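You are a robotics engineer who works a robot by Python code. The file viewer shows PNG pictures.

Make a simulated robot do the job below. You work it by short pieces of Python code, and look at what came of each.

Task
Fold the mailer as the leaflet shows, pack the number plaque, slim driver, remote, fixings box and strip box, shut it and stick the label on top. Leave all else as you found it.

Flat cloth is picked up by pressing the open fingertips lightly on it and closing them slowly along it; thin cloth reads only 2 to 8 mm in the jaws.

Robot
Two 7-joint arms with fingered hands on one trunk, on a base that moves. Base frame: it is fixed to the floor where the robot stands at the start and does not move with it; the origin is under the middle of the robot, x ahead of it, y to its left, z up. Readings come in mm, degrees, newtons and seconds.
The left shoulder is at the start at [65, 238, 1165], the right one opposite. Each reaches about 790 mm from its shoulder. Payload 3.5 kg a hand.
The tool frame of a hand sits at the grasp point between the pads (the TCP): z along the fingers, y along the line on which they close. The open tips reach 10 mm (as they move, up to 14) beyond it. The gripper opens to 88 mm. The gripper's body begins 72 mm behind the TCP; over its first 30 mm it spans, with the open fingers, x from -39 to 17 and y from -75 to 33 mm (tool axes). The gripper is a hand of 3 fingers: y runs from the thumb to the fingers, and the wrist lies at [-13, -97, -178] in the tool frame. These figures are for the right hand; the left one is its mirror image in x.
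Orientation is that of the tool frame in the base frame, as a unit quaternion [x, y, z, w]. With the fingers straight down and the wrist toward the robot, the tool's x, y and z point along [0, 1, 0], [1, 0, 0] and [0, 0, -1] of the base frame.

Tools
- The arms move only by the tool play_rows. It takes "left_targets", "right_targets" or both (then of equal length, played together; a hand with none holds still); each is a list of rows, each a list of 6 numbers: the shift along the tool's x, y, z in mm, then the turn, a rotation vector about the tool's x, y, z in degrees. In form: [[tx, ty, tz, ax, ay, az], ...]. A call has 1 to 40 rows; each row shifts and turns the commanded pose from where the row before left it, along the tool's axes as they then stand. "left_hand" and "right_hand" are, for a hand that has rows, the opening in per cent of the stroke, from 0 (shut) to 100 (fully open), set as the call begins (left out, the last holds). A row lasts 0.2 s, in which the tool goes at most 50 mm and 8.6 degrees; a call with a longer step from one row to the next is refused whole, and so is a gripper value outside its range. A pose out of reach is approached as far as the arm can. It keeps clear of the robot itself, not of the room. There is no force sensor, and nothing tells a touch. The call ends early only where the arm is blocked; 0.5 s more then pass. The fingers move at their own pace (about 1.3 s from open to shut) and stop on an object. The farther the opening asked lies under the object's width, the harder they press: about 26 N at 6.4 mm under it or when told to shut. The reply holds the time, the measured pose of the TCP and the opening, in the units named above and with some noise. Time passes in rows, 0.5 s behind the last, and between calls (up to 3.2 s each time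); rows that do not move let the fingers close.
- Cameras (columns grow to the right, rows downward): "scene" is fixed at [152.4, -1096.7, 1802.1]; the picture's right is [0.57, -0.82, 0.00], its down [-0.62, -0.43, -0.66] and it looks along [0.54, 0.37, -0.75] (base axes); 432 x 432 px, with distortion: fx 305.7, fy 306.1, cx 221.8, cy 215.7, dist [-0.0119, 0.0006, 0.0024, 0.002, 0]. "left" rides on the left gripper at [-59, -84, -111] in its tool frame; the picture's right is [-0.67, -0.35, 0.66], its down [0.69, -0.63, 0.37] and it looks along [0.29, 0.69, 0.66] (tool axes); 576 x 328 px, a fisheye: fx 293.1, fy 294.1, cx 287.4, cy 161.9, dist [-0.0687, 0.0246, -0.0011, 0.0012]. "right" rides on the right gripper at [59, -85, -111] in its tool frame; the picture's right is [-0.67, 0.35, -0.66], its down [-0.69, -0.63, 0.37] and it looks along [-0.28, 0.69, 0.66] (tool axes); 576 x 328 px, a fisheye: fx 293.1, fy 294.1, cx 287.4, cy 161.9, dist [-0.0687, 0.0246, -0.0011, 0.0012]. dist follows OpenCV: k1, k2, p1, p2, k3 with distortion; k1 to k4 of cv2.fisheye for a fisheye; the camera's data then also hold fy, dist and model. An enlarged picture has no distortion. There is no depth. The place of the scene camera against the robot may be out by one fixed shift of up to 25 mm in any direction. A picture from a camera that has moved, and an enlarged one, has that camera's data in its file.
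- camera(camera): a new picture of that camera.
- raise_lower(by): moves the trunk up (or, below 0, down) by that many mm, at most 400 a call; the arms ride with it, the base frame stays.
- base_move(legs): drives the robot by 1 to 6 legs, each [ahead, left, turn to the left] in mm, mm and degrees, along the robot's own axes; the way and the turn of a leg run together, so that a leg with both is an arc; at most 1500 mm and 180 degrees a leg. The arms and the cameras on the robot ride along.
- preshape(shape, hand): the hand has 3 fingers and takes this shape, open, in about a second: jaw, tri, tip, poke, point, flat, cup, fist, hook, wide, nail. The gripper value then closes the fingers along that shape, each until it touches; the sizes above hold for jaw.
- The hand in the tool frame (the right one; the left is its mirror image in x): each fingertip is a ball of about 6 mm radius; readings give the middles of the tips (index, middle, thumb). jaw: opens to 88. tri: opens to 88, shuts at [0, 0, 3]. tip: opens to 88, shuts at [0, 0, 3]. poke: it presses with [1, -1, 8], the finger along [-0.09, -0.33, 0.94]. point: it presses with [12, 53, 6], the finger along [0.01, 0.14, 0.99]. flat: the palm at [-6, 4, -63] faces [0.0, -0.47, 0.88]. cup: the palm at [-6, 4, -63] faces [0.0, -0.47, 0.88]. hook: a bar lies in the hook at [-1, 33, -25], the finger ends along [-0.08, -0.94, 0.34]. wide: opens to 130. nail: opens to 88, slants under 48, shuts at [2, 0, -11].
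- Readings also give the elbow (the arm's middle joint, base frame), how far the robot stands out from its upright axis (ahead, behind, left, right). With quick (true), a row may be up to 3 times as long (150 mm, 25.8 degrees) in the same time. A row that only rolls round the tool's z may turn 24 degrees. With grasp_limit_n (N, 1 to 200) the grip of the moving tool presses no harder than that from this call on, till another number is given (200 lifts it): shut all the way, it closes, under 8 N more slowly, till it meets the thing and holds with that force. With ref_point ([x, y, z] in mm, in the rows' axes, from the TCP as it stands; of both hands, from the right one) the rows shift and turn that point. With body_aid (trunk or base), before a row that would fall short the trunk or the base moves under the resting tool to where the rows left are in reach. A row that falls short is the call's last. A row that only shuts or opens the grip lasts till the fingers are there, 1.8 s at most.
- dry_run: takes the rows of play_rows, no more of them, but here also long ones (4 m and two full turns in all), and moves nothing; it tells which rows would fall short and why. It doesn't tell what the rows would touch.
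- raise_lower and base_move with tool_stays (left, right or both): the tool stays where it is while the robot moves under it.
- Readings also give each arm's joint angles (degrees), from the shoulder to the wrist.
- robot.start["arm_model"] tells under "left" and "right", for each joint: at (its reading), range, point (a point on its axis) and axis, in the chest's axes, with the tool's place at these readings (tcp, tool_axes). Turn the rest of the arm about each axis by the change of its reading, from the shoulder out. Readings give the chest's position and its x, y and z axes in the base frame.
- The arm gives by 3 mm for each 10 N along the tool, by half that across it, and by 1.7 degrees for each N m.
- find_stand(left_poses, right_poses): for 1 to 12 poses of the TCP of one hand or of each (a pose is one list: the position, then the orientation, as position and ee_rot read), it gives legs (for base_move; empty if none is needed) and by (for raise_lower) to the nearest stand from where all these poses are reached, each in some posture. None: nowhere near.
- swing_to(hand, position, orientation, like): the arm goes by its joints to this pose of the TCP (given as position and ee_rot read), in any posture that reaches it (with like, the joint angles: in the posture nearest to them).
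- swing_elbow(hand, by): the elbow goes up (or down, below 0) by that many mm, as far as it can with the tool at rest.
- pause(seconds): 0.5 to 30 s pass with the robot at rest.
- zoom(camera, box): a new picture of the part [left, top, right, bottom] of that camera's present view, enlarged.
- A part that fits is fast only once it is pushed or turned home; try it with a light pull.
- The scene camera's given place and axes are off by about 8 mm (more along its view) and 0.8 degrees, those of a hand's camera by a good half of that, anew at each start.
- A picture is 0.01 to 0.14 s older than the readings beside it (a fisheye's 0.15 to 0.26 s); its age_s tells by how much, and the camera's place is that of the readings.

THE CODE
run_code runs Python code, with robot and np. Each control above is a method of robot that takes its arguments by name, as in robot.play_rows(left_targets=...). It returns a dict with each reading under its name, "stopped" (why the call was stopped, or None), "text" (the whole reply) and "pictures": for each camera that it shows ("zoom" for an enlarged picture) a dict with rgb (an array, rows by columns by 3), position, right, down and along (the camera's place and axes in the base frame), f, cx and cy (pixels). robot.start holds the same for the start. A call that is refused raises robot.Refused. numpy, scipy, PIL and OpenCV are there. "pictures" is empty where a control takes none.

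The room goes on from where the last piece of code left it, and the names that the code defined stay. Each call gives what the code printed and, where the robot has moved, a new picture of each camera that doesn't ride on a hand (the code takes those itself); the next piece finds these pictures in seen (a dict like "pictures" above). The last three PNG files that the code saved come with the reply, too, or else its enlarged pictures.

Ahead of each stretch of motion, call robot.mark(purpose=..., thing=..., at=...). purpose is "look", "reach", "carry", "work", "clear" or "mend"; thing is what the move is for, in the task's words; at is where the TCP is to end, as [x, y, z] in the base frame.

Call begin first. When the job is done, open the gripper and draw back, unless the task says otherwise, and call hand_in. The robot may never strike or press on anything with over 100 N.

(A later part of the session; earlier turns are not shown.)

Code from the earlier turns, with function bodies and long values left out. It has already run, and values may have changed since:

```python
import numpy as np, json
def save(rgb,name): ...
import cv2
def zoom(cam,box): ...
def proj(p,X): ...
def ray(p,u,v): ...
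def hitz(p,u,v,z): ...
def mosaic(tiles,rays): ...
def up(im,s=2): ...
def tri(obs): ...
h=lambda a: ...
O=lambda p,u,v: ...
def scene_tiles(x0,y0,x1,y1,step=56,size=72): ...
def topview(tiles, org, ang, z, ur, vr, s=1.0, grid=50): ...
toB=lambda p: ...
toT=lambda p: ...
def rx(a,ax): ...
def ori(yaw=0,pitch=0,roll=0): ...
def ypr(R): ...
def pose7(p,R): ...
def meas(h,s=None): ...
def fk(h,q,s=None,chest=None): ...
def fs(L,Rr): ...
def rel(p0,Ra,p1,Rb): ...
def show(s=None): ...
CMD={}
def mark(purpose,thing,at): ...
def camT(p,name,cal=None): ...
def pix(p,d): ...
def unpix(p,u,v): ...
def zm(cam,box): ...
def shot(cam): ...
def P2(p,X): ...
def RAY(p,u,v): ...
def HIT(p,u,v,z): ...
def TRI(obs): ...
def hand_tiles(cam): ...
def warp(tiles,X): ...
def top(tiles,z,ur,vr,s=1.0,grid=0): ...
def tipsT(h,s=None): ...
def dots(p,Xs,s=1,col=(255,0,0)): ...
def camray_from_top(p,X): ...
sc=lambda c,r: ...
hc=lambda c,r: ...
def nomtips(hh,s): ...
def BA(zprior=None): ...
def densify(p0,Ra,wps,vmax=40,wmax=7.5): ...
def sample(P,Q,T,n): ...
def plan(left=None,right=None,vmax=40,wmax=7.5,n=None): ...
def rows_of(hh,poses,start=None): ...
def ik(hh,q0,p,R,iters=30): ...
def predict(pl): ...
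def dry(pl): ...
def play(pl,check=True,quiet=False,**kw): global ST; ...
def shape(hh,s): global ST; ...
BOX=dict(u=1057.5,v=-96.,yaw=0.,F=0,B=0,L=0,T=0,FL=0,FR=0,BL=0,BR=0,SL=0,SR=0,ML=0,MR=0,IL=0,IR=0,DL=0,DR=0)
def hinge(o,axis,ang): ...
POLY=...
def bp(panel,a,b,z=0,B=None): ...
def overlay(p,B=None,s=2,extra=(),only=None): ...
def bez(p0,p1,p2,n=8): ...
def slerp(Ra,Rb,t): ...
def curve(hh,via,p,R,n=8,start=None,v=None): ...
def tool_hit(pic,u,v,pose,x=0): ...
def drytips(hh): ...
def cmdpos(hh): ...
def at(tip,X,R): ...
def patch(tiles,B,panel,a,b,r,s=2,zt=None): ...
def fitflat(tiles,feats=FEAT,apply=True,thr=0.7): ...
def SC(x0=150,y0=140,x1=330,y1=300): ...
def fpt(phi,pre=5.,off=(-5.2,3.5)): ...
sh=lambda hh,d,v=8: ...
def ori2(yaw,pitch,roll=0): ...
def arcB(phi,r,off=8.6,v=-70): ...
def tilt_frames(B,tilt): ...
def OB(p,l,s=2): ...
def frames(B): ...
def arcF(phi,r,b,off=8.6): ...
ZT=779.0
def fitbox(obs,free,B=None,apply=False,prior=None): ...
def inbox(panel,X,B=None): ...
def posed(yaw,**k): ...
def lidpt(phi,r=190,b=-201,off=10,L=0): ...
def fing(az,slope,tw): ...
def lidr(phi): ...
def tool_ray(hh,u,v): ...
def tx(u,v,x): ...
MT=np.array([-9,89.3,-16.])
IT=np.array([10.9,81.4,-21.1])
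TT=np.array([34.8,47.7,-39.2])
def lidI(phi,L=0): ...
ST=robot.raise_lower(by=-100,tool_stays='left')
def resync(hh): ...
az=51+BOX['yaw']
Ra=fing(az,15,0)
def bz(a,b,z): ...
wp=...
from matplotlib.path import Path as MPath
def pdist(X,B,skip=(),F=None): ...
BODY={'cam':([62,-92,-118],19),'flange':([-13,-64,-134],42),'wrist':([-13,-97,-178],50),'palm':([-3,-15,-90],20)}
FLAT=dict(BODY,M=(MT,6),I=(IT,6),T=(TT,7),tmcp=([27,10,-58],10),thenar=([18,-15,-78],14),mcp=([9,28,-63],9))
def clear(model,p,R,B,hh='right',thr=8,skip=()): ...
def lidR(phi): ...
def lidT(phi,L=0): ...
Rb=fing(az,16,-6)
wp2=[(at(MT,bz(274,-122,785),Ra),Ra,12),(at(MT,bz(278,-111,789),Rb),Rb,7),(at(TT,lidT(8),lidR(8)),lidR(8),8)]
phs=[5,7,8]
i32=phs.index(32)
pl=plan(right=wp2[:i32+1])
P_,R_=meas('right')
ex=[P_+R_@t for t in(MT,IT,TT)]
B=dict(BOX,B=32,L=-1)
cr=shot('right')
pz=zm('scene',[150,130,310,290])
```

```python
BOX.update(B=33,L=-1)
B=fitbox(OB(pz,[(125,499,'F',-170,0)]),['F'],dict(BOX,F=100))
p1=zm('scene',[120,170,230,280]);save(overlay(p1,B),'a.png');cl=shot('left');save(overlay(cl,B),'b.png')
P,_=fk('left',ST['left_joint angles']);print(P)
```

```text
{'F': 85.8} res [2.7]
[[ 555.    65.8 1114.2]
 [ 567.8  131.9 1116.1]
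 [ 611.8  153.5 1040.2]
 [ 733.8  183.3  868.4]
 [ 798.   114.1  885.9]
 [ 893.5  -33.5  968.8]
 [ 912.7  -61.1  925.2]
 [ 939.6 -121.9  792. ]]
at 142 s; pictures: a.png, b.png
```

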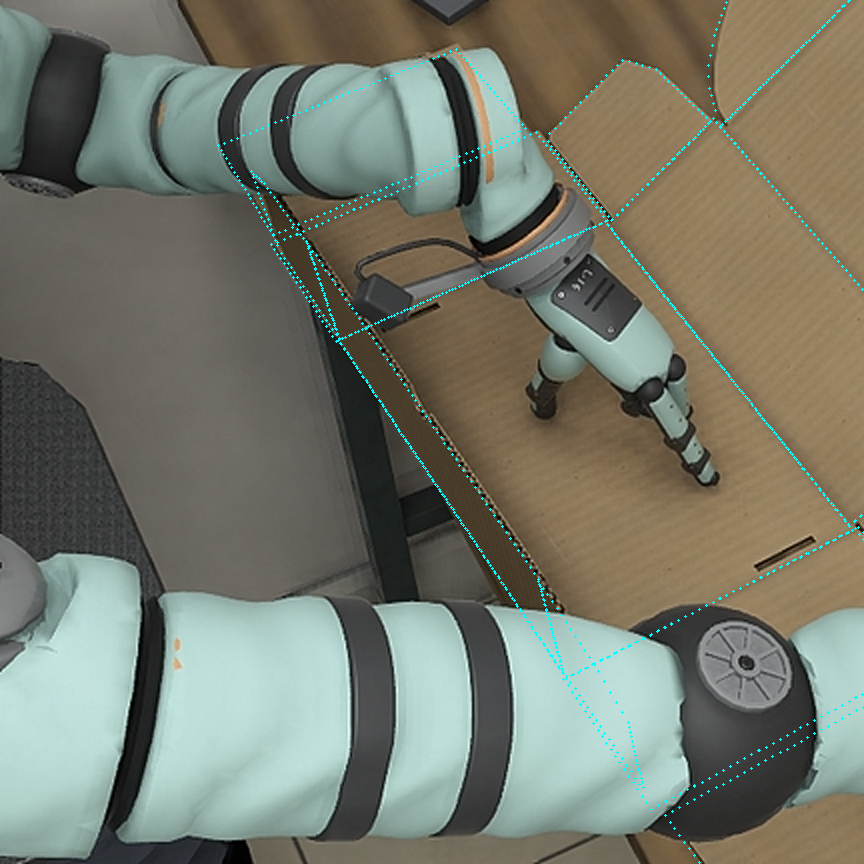

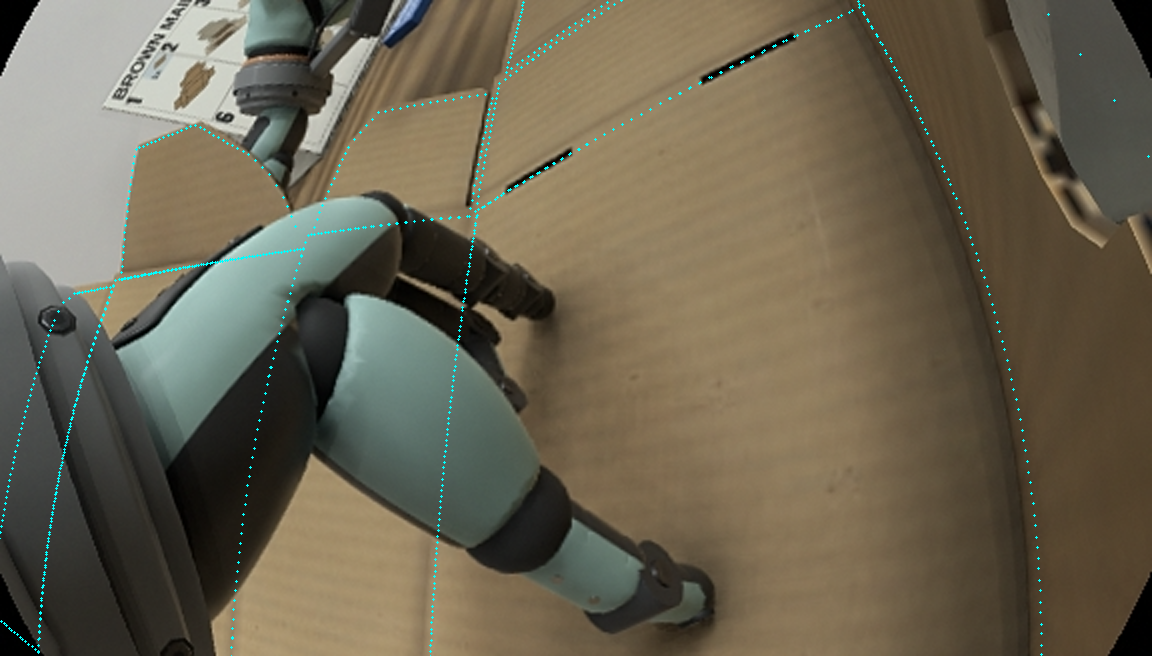

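```python
BOX['F']=86
pl=plan(right=wp2[i32+1:]);mark('work','mailer back wall',pl['right'][-1][0]);play(pl)
P_,R_=meas('right');ex=[P_+R_@t for t in(MT,IT,TT)]
B=dict(BOX,B=95,L=3)
cr=shot('right');save(overlay(cr,B,extra=ex),'c.png');cl=shot('left');save(overlay(cl,B),'b.png')
pz=zm('scene',[130,100,310,280]);save(overlay(pz,B,extra=ex),'a.png')
```

```text
DRY n=8: every row is in reach
left [ 941.6 -122.8  789.7] [-55.    0.6  -0.1] w 79.3 nail  err(meas-cmd) [-0.6  0.   6.7] [ 0.3  0.4 -0. ] 
    elbow [734.1 182.7 865.8] q [38.8, 17.7, -37.1, 107.4, 60.9, -92.6, 29.5]
right [1044.9 -212.   888.3] [91.8 29.7  5.8] w 80.7 flat  err(meas-cmd) [-0.1  0.8 -0.1] [-0.2  0.1 -0.3] 
    elbow [ 825.9 -503.3 1052.4] q [71.4, 50.8, -65.4, 68.3, -51.8, 74.6, 74.2]
t 144.6 base [ 496.2 -105.9] 0.1 chest [ 519.1 -109.3 1120. ] [-197.0, 257.0] [638.0, 262.0, 357.0, 463.0]
at 146 s; pictures: scene, c.png, b.png, a.png
```

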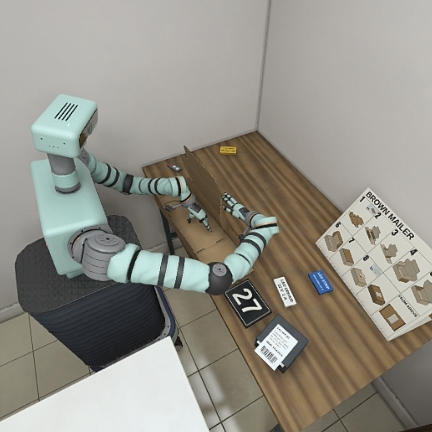

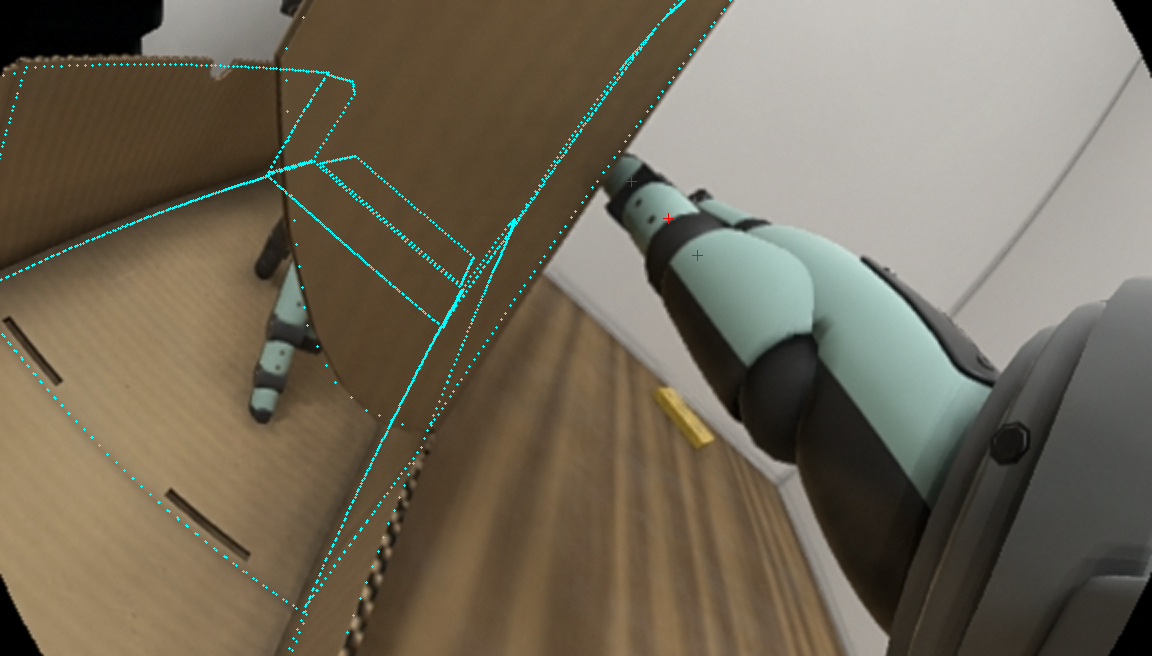

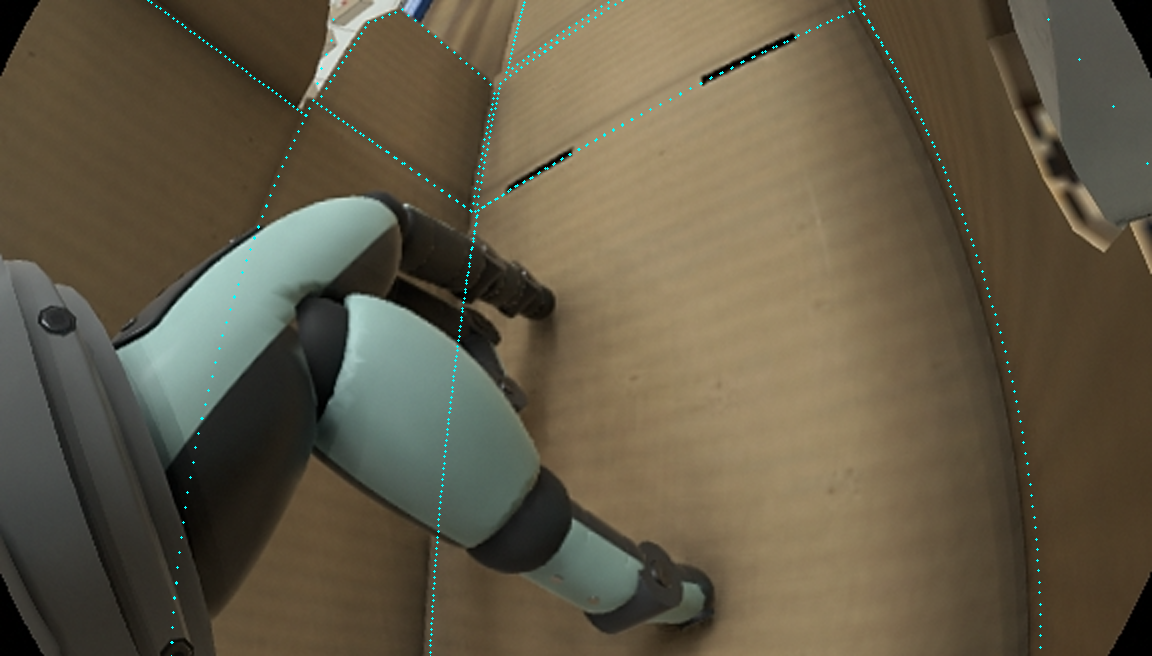

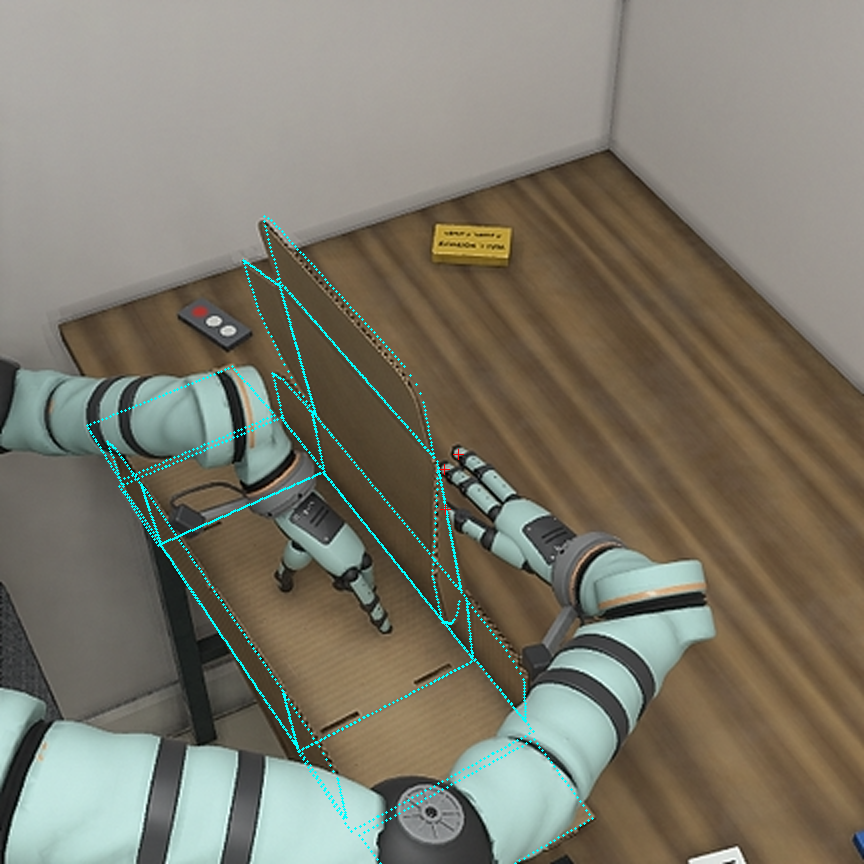

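```python
BOX.update(B=95,L=4)
def lidT2(phi,L): return bp('L',255,-100,-8.6,dict(BOX,B=phi,L=L))
def lidR2(phi): return fing(BOX['yaw']+np.interp(phi,[70,96,135],[84,91,93]),8,np.interp(phi,[96,135],[5,15]))
Rh=ori(-6,1);lp=CMD['left'][0];hpt=bp('base',12,275,0)
lw=[(lp,CMD['left'][1],10,1.5),(lp+[0,0,20],CMD['left'][1],14),(lp+[-5,25,48],slerp(CMD['left'][1],Rh,.15),30),((hpt[0],hpt[1]-25,820),Rh,42),((hpt[0],hpt[1],798),Rh,22),((hpt[0],hpt[1],783),Rh,6)]
rw=[(at(TT,lidT2(ph,1),lidR2(ph)),lidR2(ph),25) for ph in(88,80,74)];rw.append((rw[-1][0],rw[-1][1],10,12))
pl=plan(left=lw,right=rw);predict(pl)
mark('reach','mailer left flap',pl['left'][-1][0]);play(pl)
pl=plan(right=[(at(TT,lidT2(ph,4),lidR2(ph)),lidR2(ph),24) for ph in np.arange(78,131,4)])
mark('work','mailer back wall',pl['right'][-1][0]);play(pl)
P_,R_=meas('right');ex=[P_+R_@t for t in(MT,IT,TT)]
B=dict(BOX,B=130,L=4,F=76)
cr=shot('right');save(overlay(cr,B,extra=ex),'c.png');cl=shot('left');save(overlay(cl,B),'b.png')
pz=zm('scene',[110,110,290,290]);save(overlay(pz,B,extra=ex),'a.png')
```

```text
left pred q [  6.2  39.5  -6.3 127.3  53.1 -90.7  50.3] elbow [573.7 320.6 877.1] vrange 182.0 324.0 zmin 865.0 err 0.001
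right pred q [ 75.8  39.9 -66.3  44.3 -52.4  81.8  67.4] elbow [ 850.9 -447.4 1048. ] vrange -483.0 -447.0 zmin 1048.0 err 0.0
DRY n=15: every row is in reach
clock: 148.8
left_position: [871.8, -320.7, 819.7]
left_ee_rot: [0.898, 0.439, 0.0, 0.013]
left_gripper_width: 86.0
left_shape: nail
left_fingertips: [[0.0, 47.6, 2.2], [6.8, -3.1, -40.2], [-0.1, -50.0, 1.1]]
left_joint angles: [12.9, 38.3, -9.7, 133.4, 59.0, -102.7, 58.5]
left_elbow: [684.6, -10.1, 876.2]
right_position: [877.0, -705.4, 879.2]
right_ee_rot: [0.253, 0.932, 0.258, 0.022]
right_gripper_width: 80.7
right_shape: flat
right_fingertips: [[8.3, 80.7, -20.5], [-8.6, 89.7, -16.6], [34.0, 46.9, -40.6]]
right_joint angles: [75.8, 41.2, -66.2, 47.2, -52.4, 80.0, 69.4]
right_elbow: [537.7,
STOPPED stopped in row 12 (left hand): the arm was blocked; the commanded pose is now the measured one
left [920.3 126.1 819.7] [-9.9  1.3 -0.7] w 86.0 nail  err(meas-cmd) [0. 0. 0.] [0. 0. 0.] 
    elbow [609.2 312.5 876.2] q [12.9, 38.3, -9.7, 133.4, 59.0, -102.7, 58.5]
right [1105.5 -211.1  879.2] [86.1 29.5  5.9] w 80.7 flat  err(meas-cmd) [0. 0. 0.] [0. 0. 0.] 
    elbow [ 850.9 -454.9 1049.7] q [75.8, 41.2, -66.2, 47.2, -52.4, 80.0, 69.4]
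t 148.8 base [ 496.2 -105.9] 0.1 chest [ 520.7 -109.9 1118.8] [-198.0, 257.0] [684.0, 262.0, 492.0, 410.0]
Traceback (most recent call last):
  File "code71", line 9, in <module>
    mark('reach','mailer left flap',pl['left'][-1][0]);play(pl)
                                                       ~~~~^^^^
  File "code16", line 58, in play
    show();raise RuntimeError('stopped')
           ^^^^^^^^^^^^^^^^^^^^^^^^^^^^^
RuntimeError: stopped
at 149 s; pictures: scene
```

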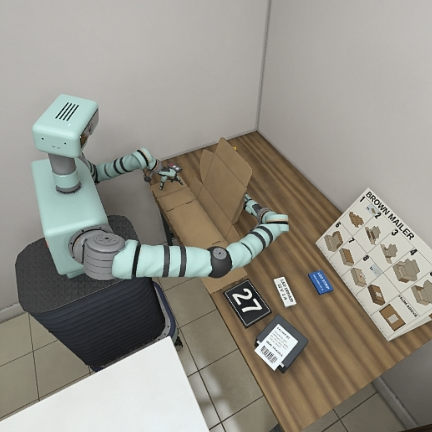

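```python
print(ST['text'][560:])
mark('mend','left elbow clear of the wall',CMD['left'][0])
ST=robot.swing_elbow(hand='left',by=-45)
for hh in CMD: resync(hh)
show()
def arm_pts(hh,q):
    P,_=fk(hh,q);return P
def predict(pl,B=None,verbose=True):
    okk=True
    for hh,ps in pl.items():
        q=ST[hh+'_joint angles'];E=[];worst=0;fc=(1e9,None)
        F=frames(B or BOX)
        for p,R in ps:
            q,e=ik(hh,q,p,R);P=fk(hh,q)[0];E.append(P[3]);worst=max(worst,e)
            for t in(0,.3,.55,.8):
                X=P[3]+(P[5]-P[3])*t;b=pdist(X,None,(),F)
                if b[0]-48<fc[0]: fc=(b[0]-48,b[1])
                if X[0]>800 and X[2]-50-ZT<fc[0]: fc=(X[2]-50-ZT,'table')
            if P[5][1]+55>350: okk=False;print('wrist near wall',P[5])
        E=np.array(E)
        if verbose: print(hh,'pred q',q,'elbow',E[-1],'vrange',E[:,1].min().round(),E[:,1].max().round(),'zmin',E[:,2].min().round(),'err',round(worst,3),'forearm gap %.0f %s'%fc)
        if hh=='left' and E[:,1].max()>280: okk=False;print('LEFT ELBOW NEAR WALL')
    return okk
_play=play
def play(pl,force=False,**kw):
    if not predict(pl) and not force: raise RuntimeError('elbow check')
    _play(pl,**kw)
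BOX.update(B=74,L=1,F=76)
pz=zm('scene',[110,110,290,290]);save(overlay(pz),'a.png');cl=shot('left');save(overlay(cl),'b.png')
```

```text
-52.4, 80.0, 69.4]
right_elbow: [537.7, -801.1, 1049.7]
left joints allow a turn about the tool's z of: [290.0, -80.0]
right joints allow a turn about the tool's z of: [60.0, -10.0]
trunk travel left (down, up): [-198.0, 257.0]
robot x, y, heading: [388.4, -326.5, -27.9]
stands out: [684.0, 262.0, 492.0, 410.0]
chest position: [408.2, -341.5, 1118.8]
chest axes: [[0.8709, -0.4582, -0.1776], [0.4657, 0.885, 0.0005], [0.1569, -0.0832, 0.9841]]
stopped in row 12 (left hand): the arm was blocked; the commanded pose is now the measured one
left meas [920.4 126.3 819.3] dry [919.8 126.5 820.8]
right meas [1106.3 -210.5  878.8] dry [1103.7 -212.5  879.2]
left [920.4 126.3 819.3] [-10.1   1.3  -0.7] w 86.0 nail  err(meas-cmd) [ 0.3 -0.1 -0.7] [0. 0. 0.] 
    elbow [598.4 233.8 831.3] q [11.5, 20.6, -0.6, 133.2, 57.6, -113.2, 46.6]
right [1106.3 -210.5  878.8] [86.1 29.5  5.9] w 80.7 flat  err(meas-cmd) [0. 0. 0.] [0. 0. 0.] 
    elbow [ 850.9 -454.9 1049.7] q [75.8, 41.1, -66.2, 47.1, -52.4, 80.0, 69.4]
t 150.0 base [ 496.2 -105.9] 0.1 chest [ 520.  -108.8 1120.1] [-198.0, 257.0] [684.0, 262.0, 406.0, 409.0]
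at 150 s; pictures: scene, a.png, b.png
```

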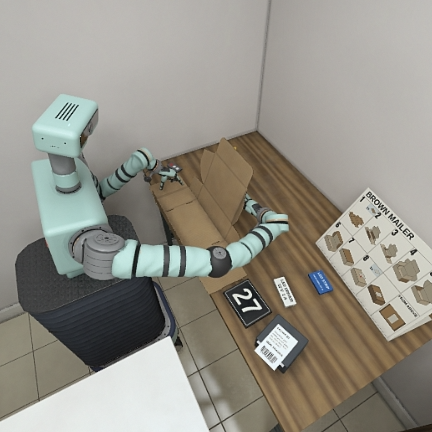

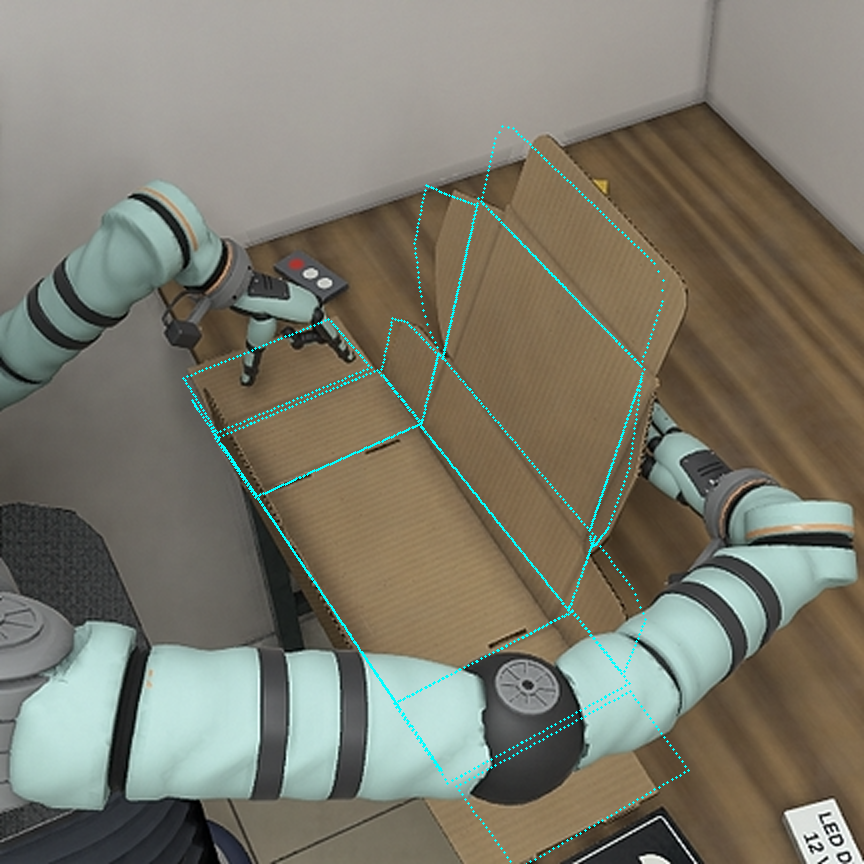

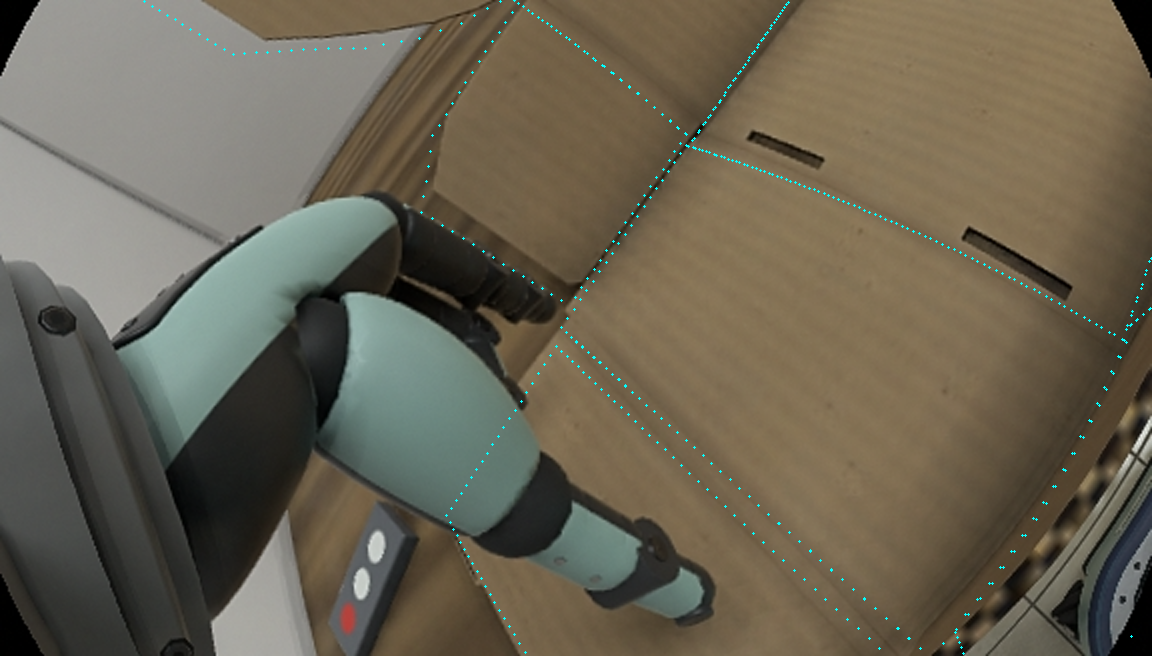

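```python
obs=OB(pz,[(382,446,'base',46,127),(507,638,'base',46,-127),(455,191,'DL',310.5,201),(188,371,'IL',-81,314.5),(334,318,'IL',81,314.5),(656,787,'IR',81,-314.5),(405,320,'BL',157,212.5)])
obs+=OB(cl,[(786,149,'base',46,127),(1016,263,'base',-46,127),(433,188,'BL',157,212.5),(265,39,'DL',250,201),(700,127,'base',88,131),(564,316,'SL',88,221.5)])
B=fitbox(obs,['u','v','yaw','B','L'],dict(BOX,yaw=1),apply=True)
print(inbox('L',CMD['right'][0]+CMD['right'][1]@TT))
save(overlay(pz),'a.png')
```

```text
{'u': 915.8, 'v': -100.6, 'yaw': 1.0, 'B': 64.4, 'L': 5.3} res [1.2 0.7 0.5 0.6 2.4 4.  0.9 1.4 0.9 2.  1.9 1.7 0.9]
[261.3 -90.2  -5.5]
at 150 s; pictures: a.png
```

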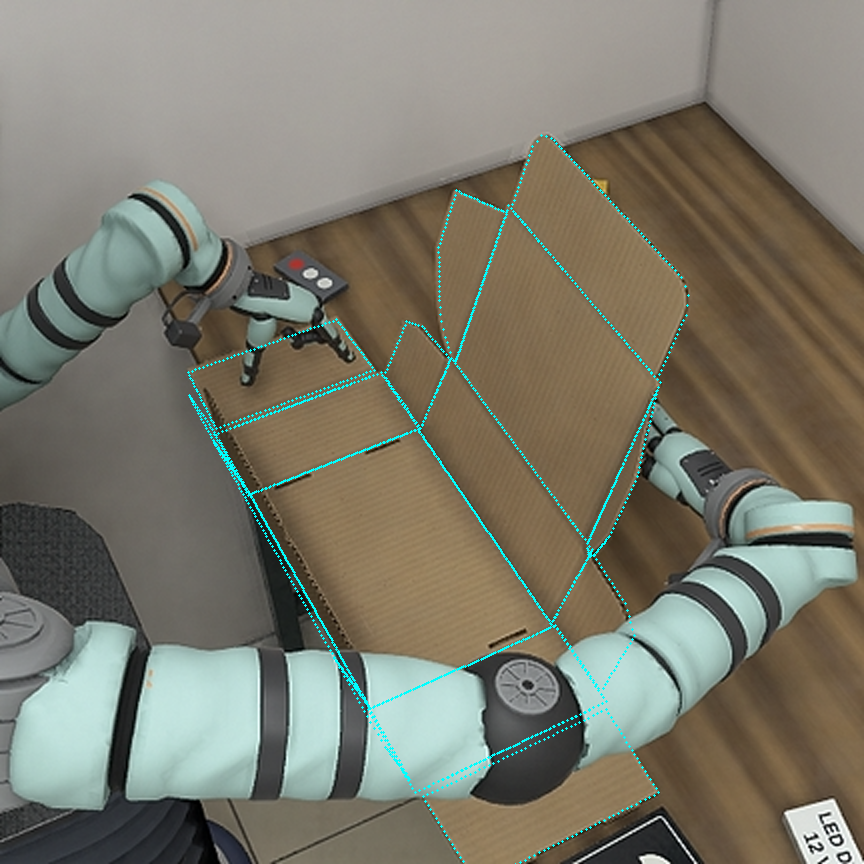

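```python
hpt=bp('base',10,274,0);Rh=ori(-6,0.5)
pl=plan(left=[((hpt[0],hpt[1],799),Rh,22),((hpt[0],hpt[1],783),Rh,6)])
mark('reach','mailer left flap',pl['left'][-1][0]);play(pl,quiet=True)
def lidT2(phi,L): return bp('L',np.interp(phi,[65,110],[259,245]),-95,-8,dict(BOX,B=phi,L=L))
pl=plan(right=[(at(TT,lidT2(ph,6),lidR2(ph)),lidR2(ph),24) for ph in np.arange(70,131,4)])
mark('work','mailer back wall',pl['right'][-1][0]);play(pl)
P_,R_=meas('right');ex=[P_+R_@t for t in(MT,IT,TT)]
B=dict(BOX,B=130,L=6,F=84)
cr=shot('right');save(overlay(cr,B,extra=ex),'c.png');cl=shot('left');save(overlay(cl,B),'b.png')
pz=zm('scene',[110,110,290,290]);save(overlay(pz,B,extra=ex),'a.png')
```

```text
left pred q [   6.6   22.4    3.   126.9   52.5 -101.2   38.5] elbow [571.2 247.9 834. ] vrange 240.0 250.0 zmin 833.0 err 0.0 forearm gap 86 FL
DRY n=6: every row is in reach
right pred q [ 56.4  62.6 -65.3  96.6 -47.9  55.8  86.6] elbow [ 761.1 -566.5 1032.2] vrange -566.0 -492.0 zmin 1032.0 err 0.001 forearm gap 81 DR
DRY n=9: every row is in reach
left [920.  173.5 788.9] [-5.9  0.2  0.1] w 82.6 nail  err(meas-cmd) [-0.8 -0.   5.9] [0.2 0.3 0.1] 
    elbow [572.3 249.8 836.5] q [6.9, 23.3, 3.5, 127.9, 54.4, -103.3, 40.1]
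right [ 921.4 -218.   840.2] [83.9 29.1 15.5] w 80.7 flat  err(meas-cmd) [-1.9 -0.8  1.8] [ 0.2 -0.1 -0.3] 
    elbow [ 759.6 -570.  1034.2] q [56.2, 63.4, -65.2, 98.3, -47.5, 54.4, 87.4]
t 154.1 base [ 496.2 -105.9] 0.1 chest [ 517.4 -111.5 1119. ] [-198.0, 257.0] [518.0, 262.0, 424.0, 529.0]
at 154 s; pictures: scene, c.png, b.png, a.png
```

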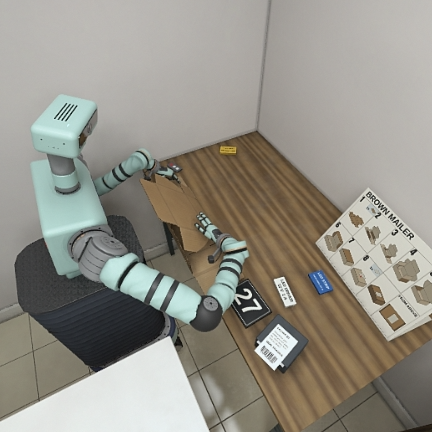

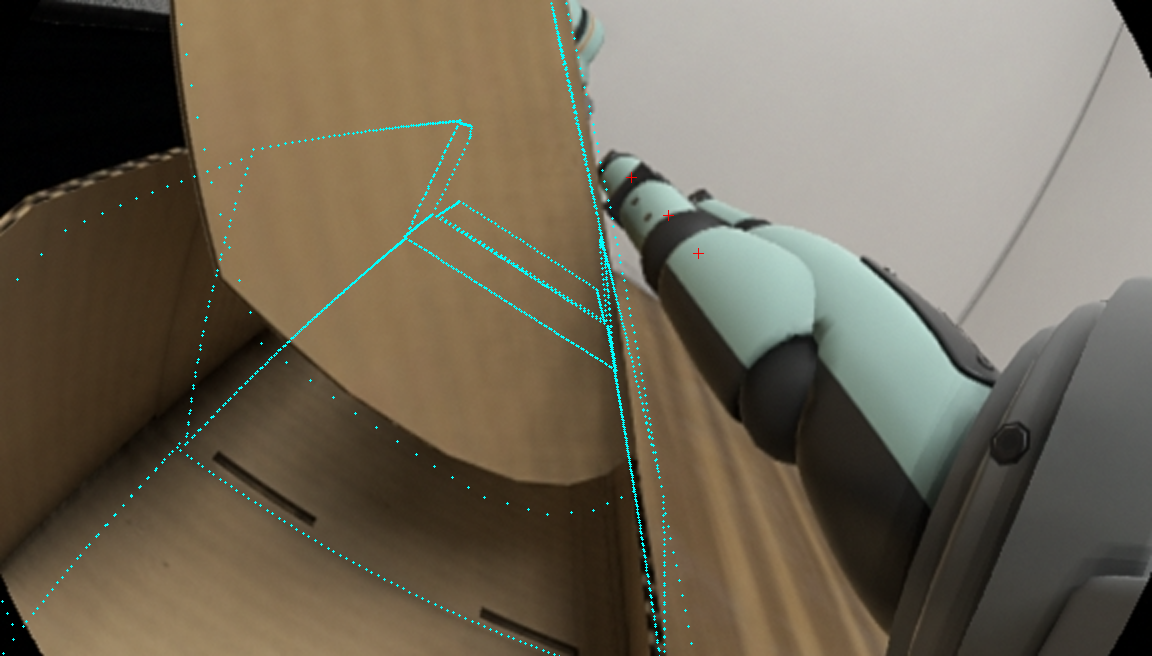

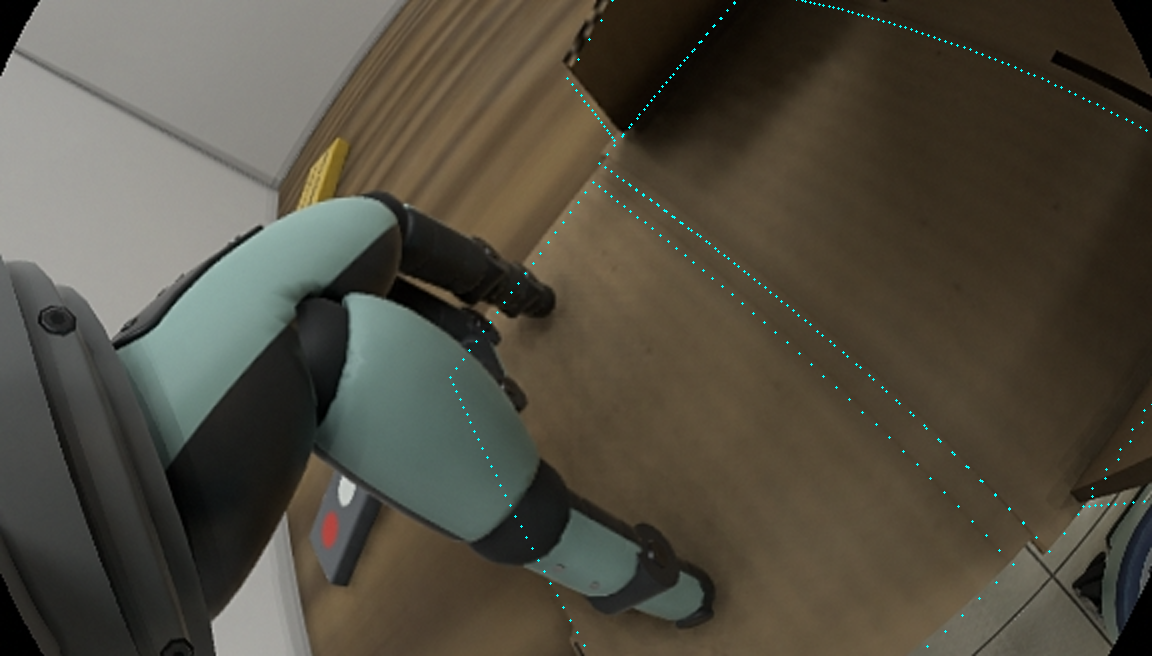

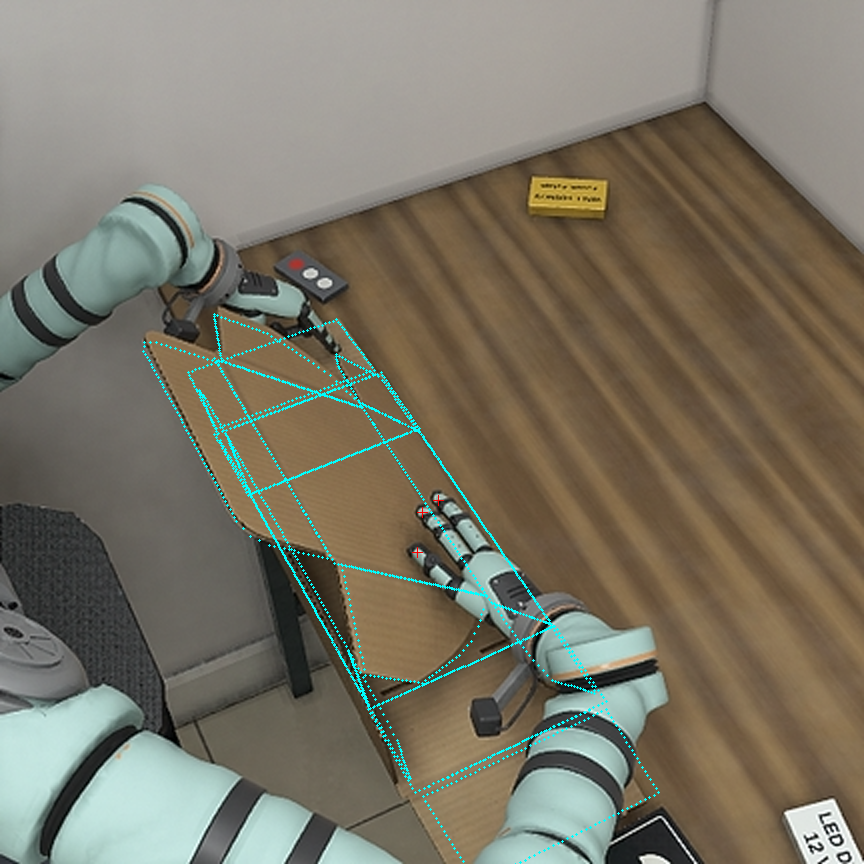

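```python
obs=OB(cl,[(568,65,'BL',157,212.5),(622,131,'BL',94,212.5),(1042,553,'SL',-88,221.5),(1075,496,'FL',-94,212.5)])
obs+=OB(cr,[(265,488,'base',-46,-127),(530,634,'base',46,-127),(221,271,'DR',250,-201),(158,417,'base',-88,-131)])
obs+=OB(pz,[(218,308,'DL',310.5,201),(361,673,'DR',310.5,-201),(421,682,'DR',250,-201),(335,557,'L',345,-122.5)])
B=fitbox(obs,['u','v','yaw','B','L','DR'],dict(BOX,B=128,L=6,F=84))
print(inbox('L',meas('right')[0]+meas('right')[1]@TT,B))
```

```text
{'u': 908.8, 'v': -102.8, 'yaw': -0.9, 'B': 127.7, 'L': 6.7, 'DR': 32.3} res [0.9 1.  0.7 1.4 1.7 3.  2.  1.  1.5 1.  1.9 5.5]
[241.1 -94.1  -9.6]
at 154 s; pictures: none, as the robot has not moved
```

```python
BOX.update(B)
def lidT3(phi,L=7): return bp('L',241.5,-94,-9.6,dict(BOX,B=phi,L=L))
def lidR3(phi): return fing(np.interp(phi,[80,96,135],[86,92,94]),8,np.interp(phi,[96,135],[5,15]))
wp=[(at(TT,lidT3(ph),lidR3(ph)),lidR3(ph),10) for ph in(131,134)];wp.append((wp[-1][0],wp[-1][1],10,2))
wp+=[(at(TT,lidT3(ph),lidR3(ph)),lidR3(ph),26) for ph in np.arange(130,79,-5)]
pl=plan(right=wp);mark('work','mailer back wall',wp[1][0]);play(pl)
B=dict(BOX,B=90,L=5,F=84)
P_,R_=meas('right');ex=[P_+R_@t for t in(MT,IT,TT)]
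cr=shot('right');save(overlay(cr,B,extra=ex),'c.png');cl=shot('left');save(overlay(cl,B),'b.png')
pz=zm('scene',[120,110,300,290]);save(overlay(pz,B,extra=ex),'a.png')
```

```text
right pred q [ 66.6  53.3 -63.1  72.8 -49.2  62.6  80.9] elbow [ 807.  -522.  1040.4] vrange -572.0 -522.0 zmin 1028.0 err 0.0 forearm gap 113 BR
DRY n=10: every row is in reach
left [919.6 172.  789.2] [-5.9  0.8  0.1] w 72.4 nail  err(meas-cmd) [-1.2 -1.6  6.2] [ 0.  -0.3  0.1] 
    elbow [571.4 251.9 832.9] q [6.6, 23.2, 3.6, 128.2, 54.0, -102.6, 39.8]
right [1046.6 -223.2  872.9] [82.7 30.   5.7] w 80.7 flat  err(meas-cmd) [-3.5 -0.5 -0.1] [ 0.2 -0.1  0.2] 
    elbow [ 801.3 -526.  1042. ] q [66.1, 54.7, -62.9, 75.4, -48.9, 61.5, 81.7]
t 157.3 base [ 496.2 -105.9] 0.1 chest [ 517.3 -111.8 1119. ] [-198.0, 257.0] [607.0, 262.0, 423.0, 487.0]
at 159 s; pictures: scene, c.png, b.png, a.png
```

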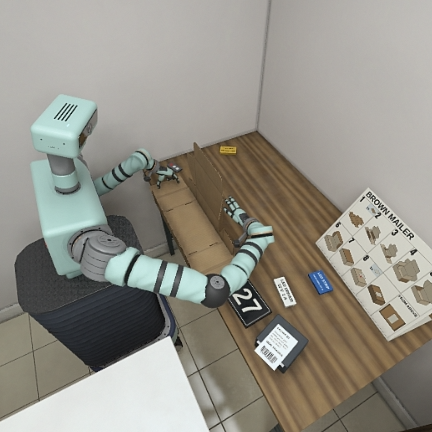

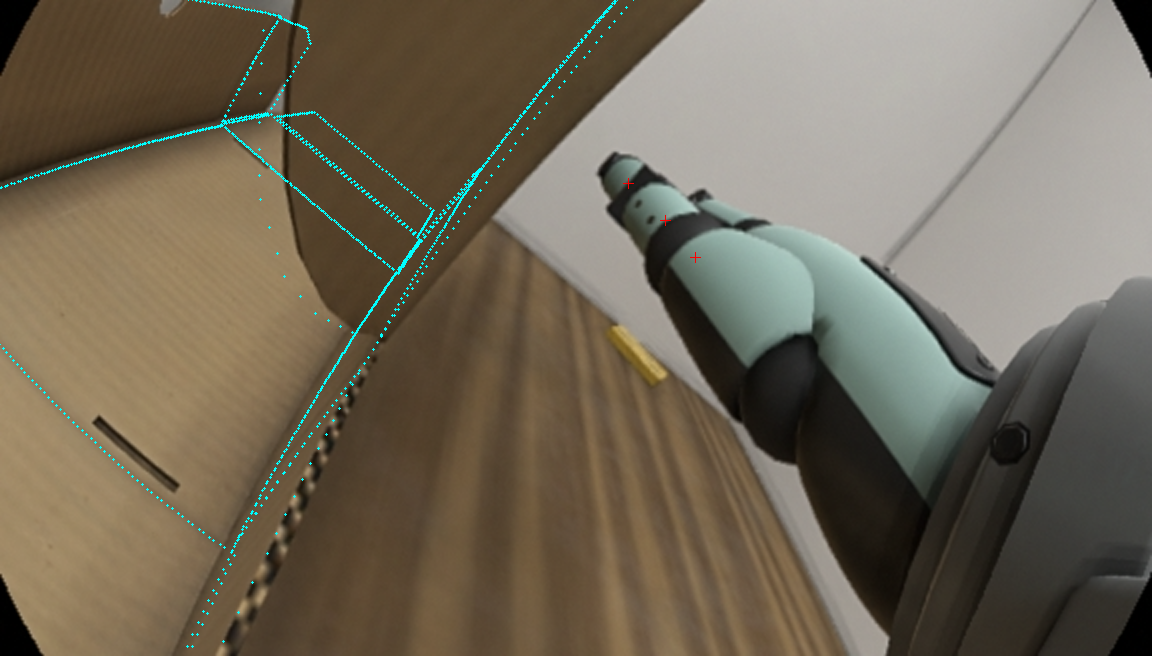

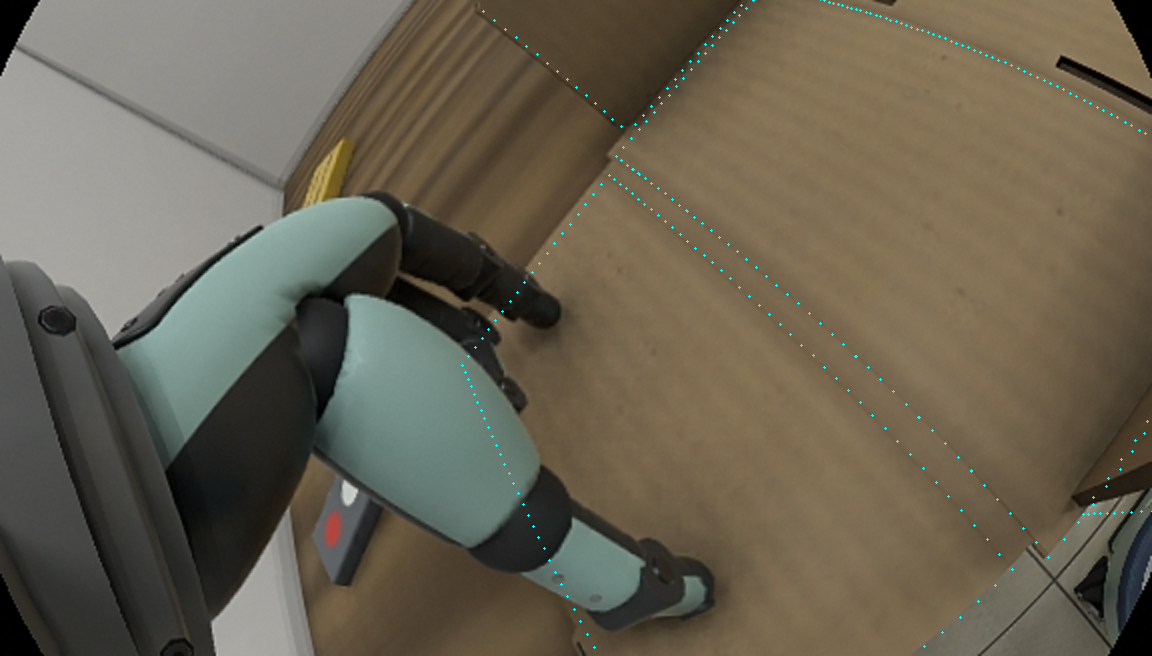

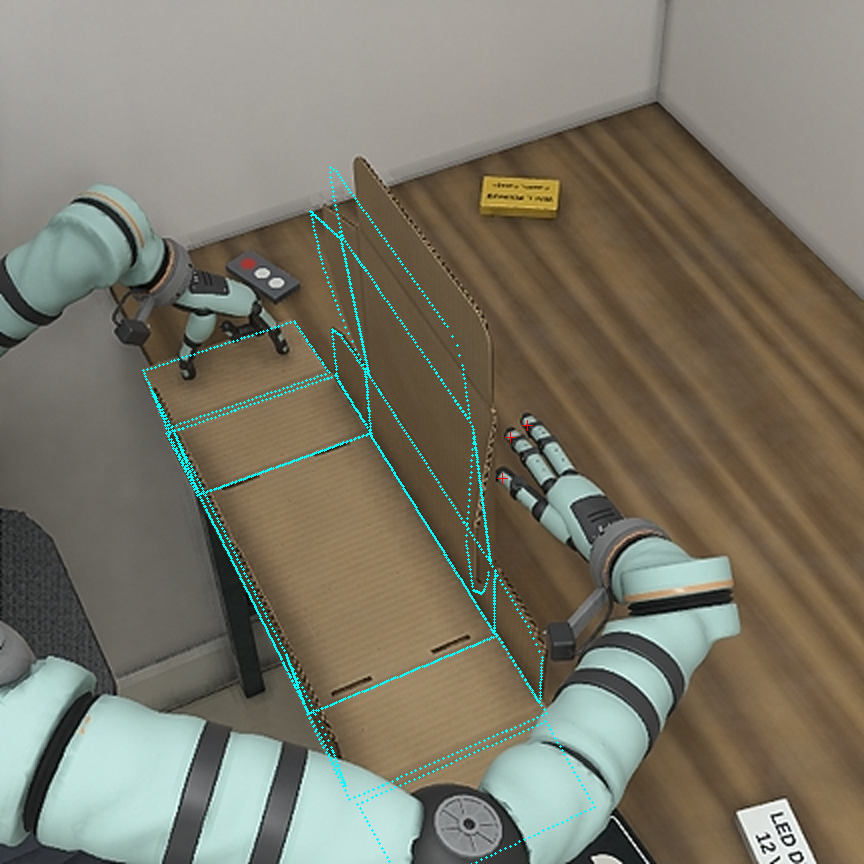

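```python
obs=OB(cl,[(477,8,'BL',157,212.5),(622,128,'BL',94,212.5),(1042,557,'SL',-88,221.5),(1075,498,'FL',-94,212.5),(608,155,'SL',88,221.5)])
obs+=OB(cr,[(136,453,'base',46,-127),(172,6,'F',-166,0),(385,338,'L',175,-122.5)])
obs+=OB(pz,[(325,203,'DL',310.5,201),(493,407,'L',345,-122.5),(450,645,'base',46,-127),(351,686,'base',-46,-127),(547,647,'BR',157,-212.5),(496,570,'B',175,-130.5),(144,371,'IL',-81,314.5),(595,806,'IR',81,-314.5)])
B=fitbox(obs,['u','v','yaw','B','L','F'],dict(BOX,B=89,L=1,F=84),apply=True)
p2=zm('scene',[140,190,240,290]);save(overlay(p2),'a.png');save(overlay(cr),'c.png')
```

```text
{'u': 909.7, 'v': -101.8, 'yaw': -0.9, 'B': 88.4, 'L': 0.9, 'F': 82.6} res [1.8 1.  0.2 2.3 1.  3.  3.6 1.8 1.9 6.5 0.6 0.6 7.3 1.6 2.5 1.2]
at 161 s; pictures: a.png, c.png
```

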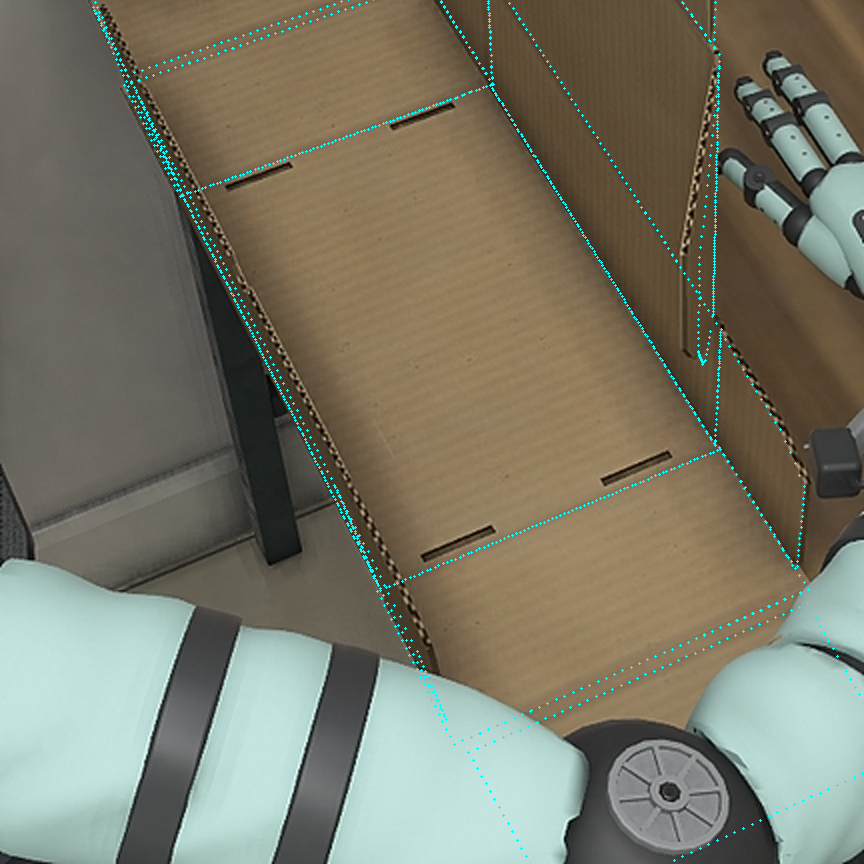

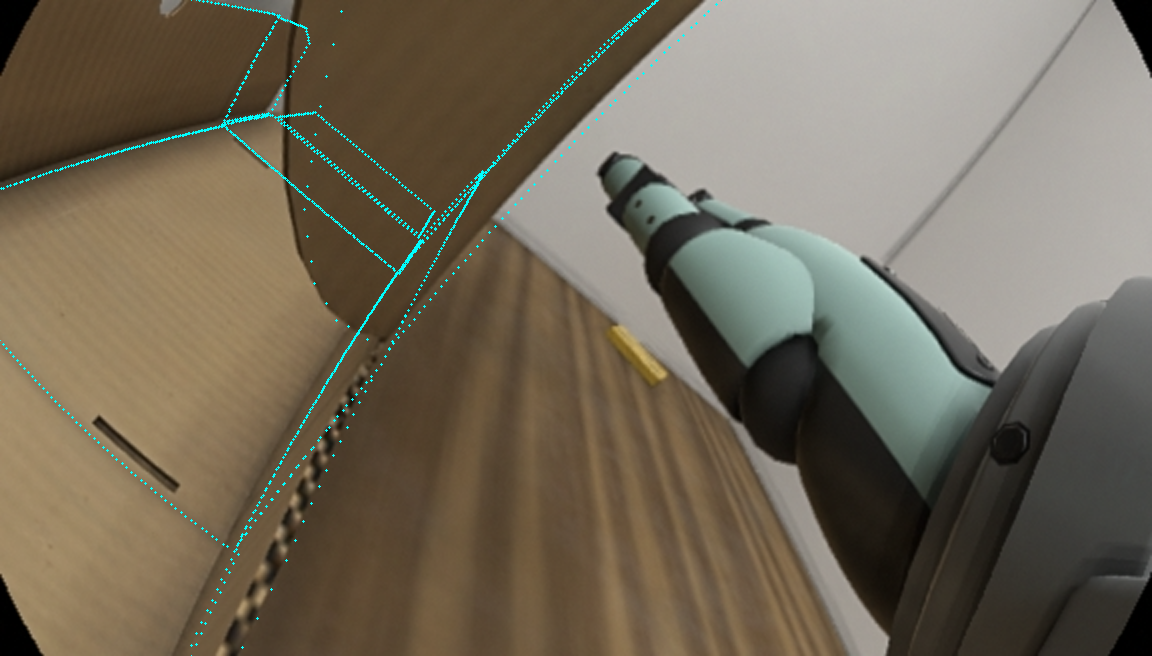

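```python
BOX.update(F=86,B=89,DR=38)
def tabpt(k,th,r=60,hh=32,off=7.4,B=None):
    sa=1 if k[0]=='B' else -1;sb=1 if k[1]=='L' else -1
    return bp(k,sa*(86.5+hh),sb*(130.5+r),-off,dict(B or BOX,**{k:th}))
def run_check(wps,states,model,hh='right',thr=6):
    for w,s in zip(wps,states):
        t=clear(model,w[0],w[1],dict(BOX,**s),hh,thr)
        if t: print(s,t)
Rt=lambda th:fing(np.interp(th,[0,90,134],[88,84,76]),18,78)
P_,R_=CMD['right']
app=curve('right',at(MT,bz(125,-215,880),Rt(0)),at(MT,tabpt('BR',0,60,32,22),Rt(0)),Rt(0))
ths=list(np.arange(0,134,9))+[134]
wp=[(at(MT,tabpt('BR',th),Rt(th)),Rt(th),16) for th in ths]
run_check(app,[{}]*8,FLAT);run_check(wp,[{'BR':t} for t in ths],FLAT)
pl=plan(right=app+wp);predict(pl);dry(pl)
```

```text
{'BR': np.int64(0)} M-BR 0-, I-BR -5-
{'BR': np.int64(9)} M-BR 0-, I-BR -5-
{'BR': np.int64(18)} M-BR 0-, I-BR -4-
{'BR': np.int64(27)} M-BR 0-, I-BR -4-
{'BR': np.int64(36)} M-BR 0-, I-BR -3-
{'BR': np.int64(45)} M-BR 0-, I-BR -2-
{'BR': np.int64(54)} M-BR 0-, I-BR -1-
{'BR': np.int64(63)} M-BR 0-, I-BR -0-
{'BR': np.int64(72)} M-BR 0-, I-BR 1-
{'BR': np.int64(81)} M-BR 0-, I-BR 2-
{'BR': np.int64(90)} M-BR 0-, I-BR 3-
{'BR': np.int64(99)} M-BR 0-, I-BR 3-
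{'BR': np.int64(108)} M-BR 0-, I-BR 4-
{'BR': np.int64(117)} M-BR 0-, I-BR 5-
{'BR': np.int64(126)} M-BR 0-, I-BR 5-
{'BR': 134} M-BR 0-, I-BR 5-
right pred q [ 52.4  70.  -75.8 102.9 -28.5  44.8 138.1] elbow [ 727.8 -595.3 1042.3] vrange -601.0 -540.0 zmin 1038.0 err 0.0 forearm gap 89 table
DRY n=21: every row is in reach
at 163 s; pictures: scene
```

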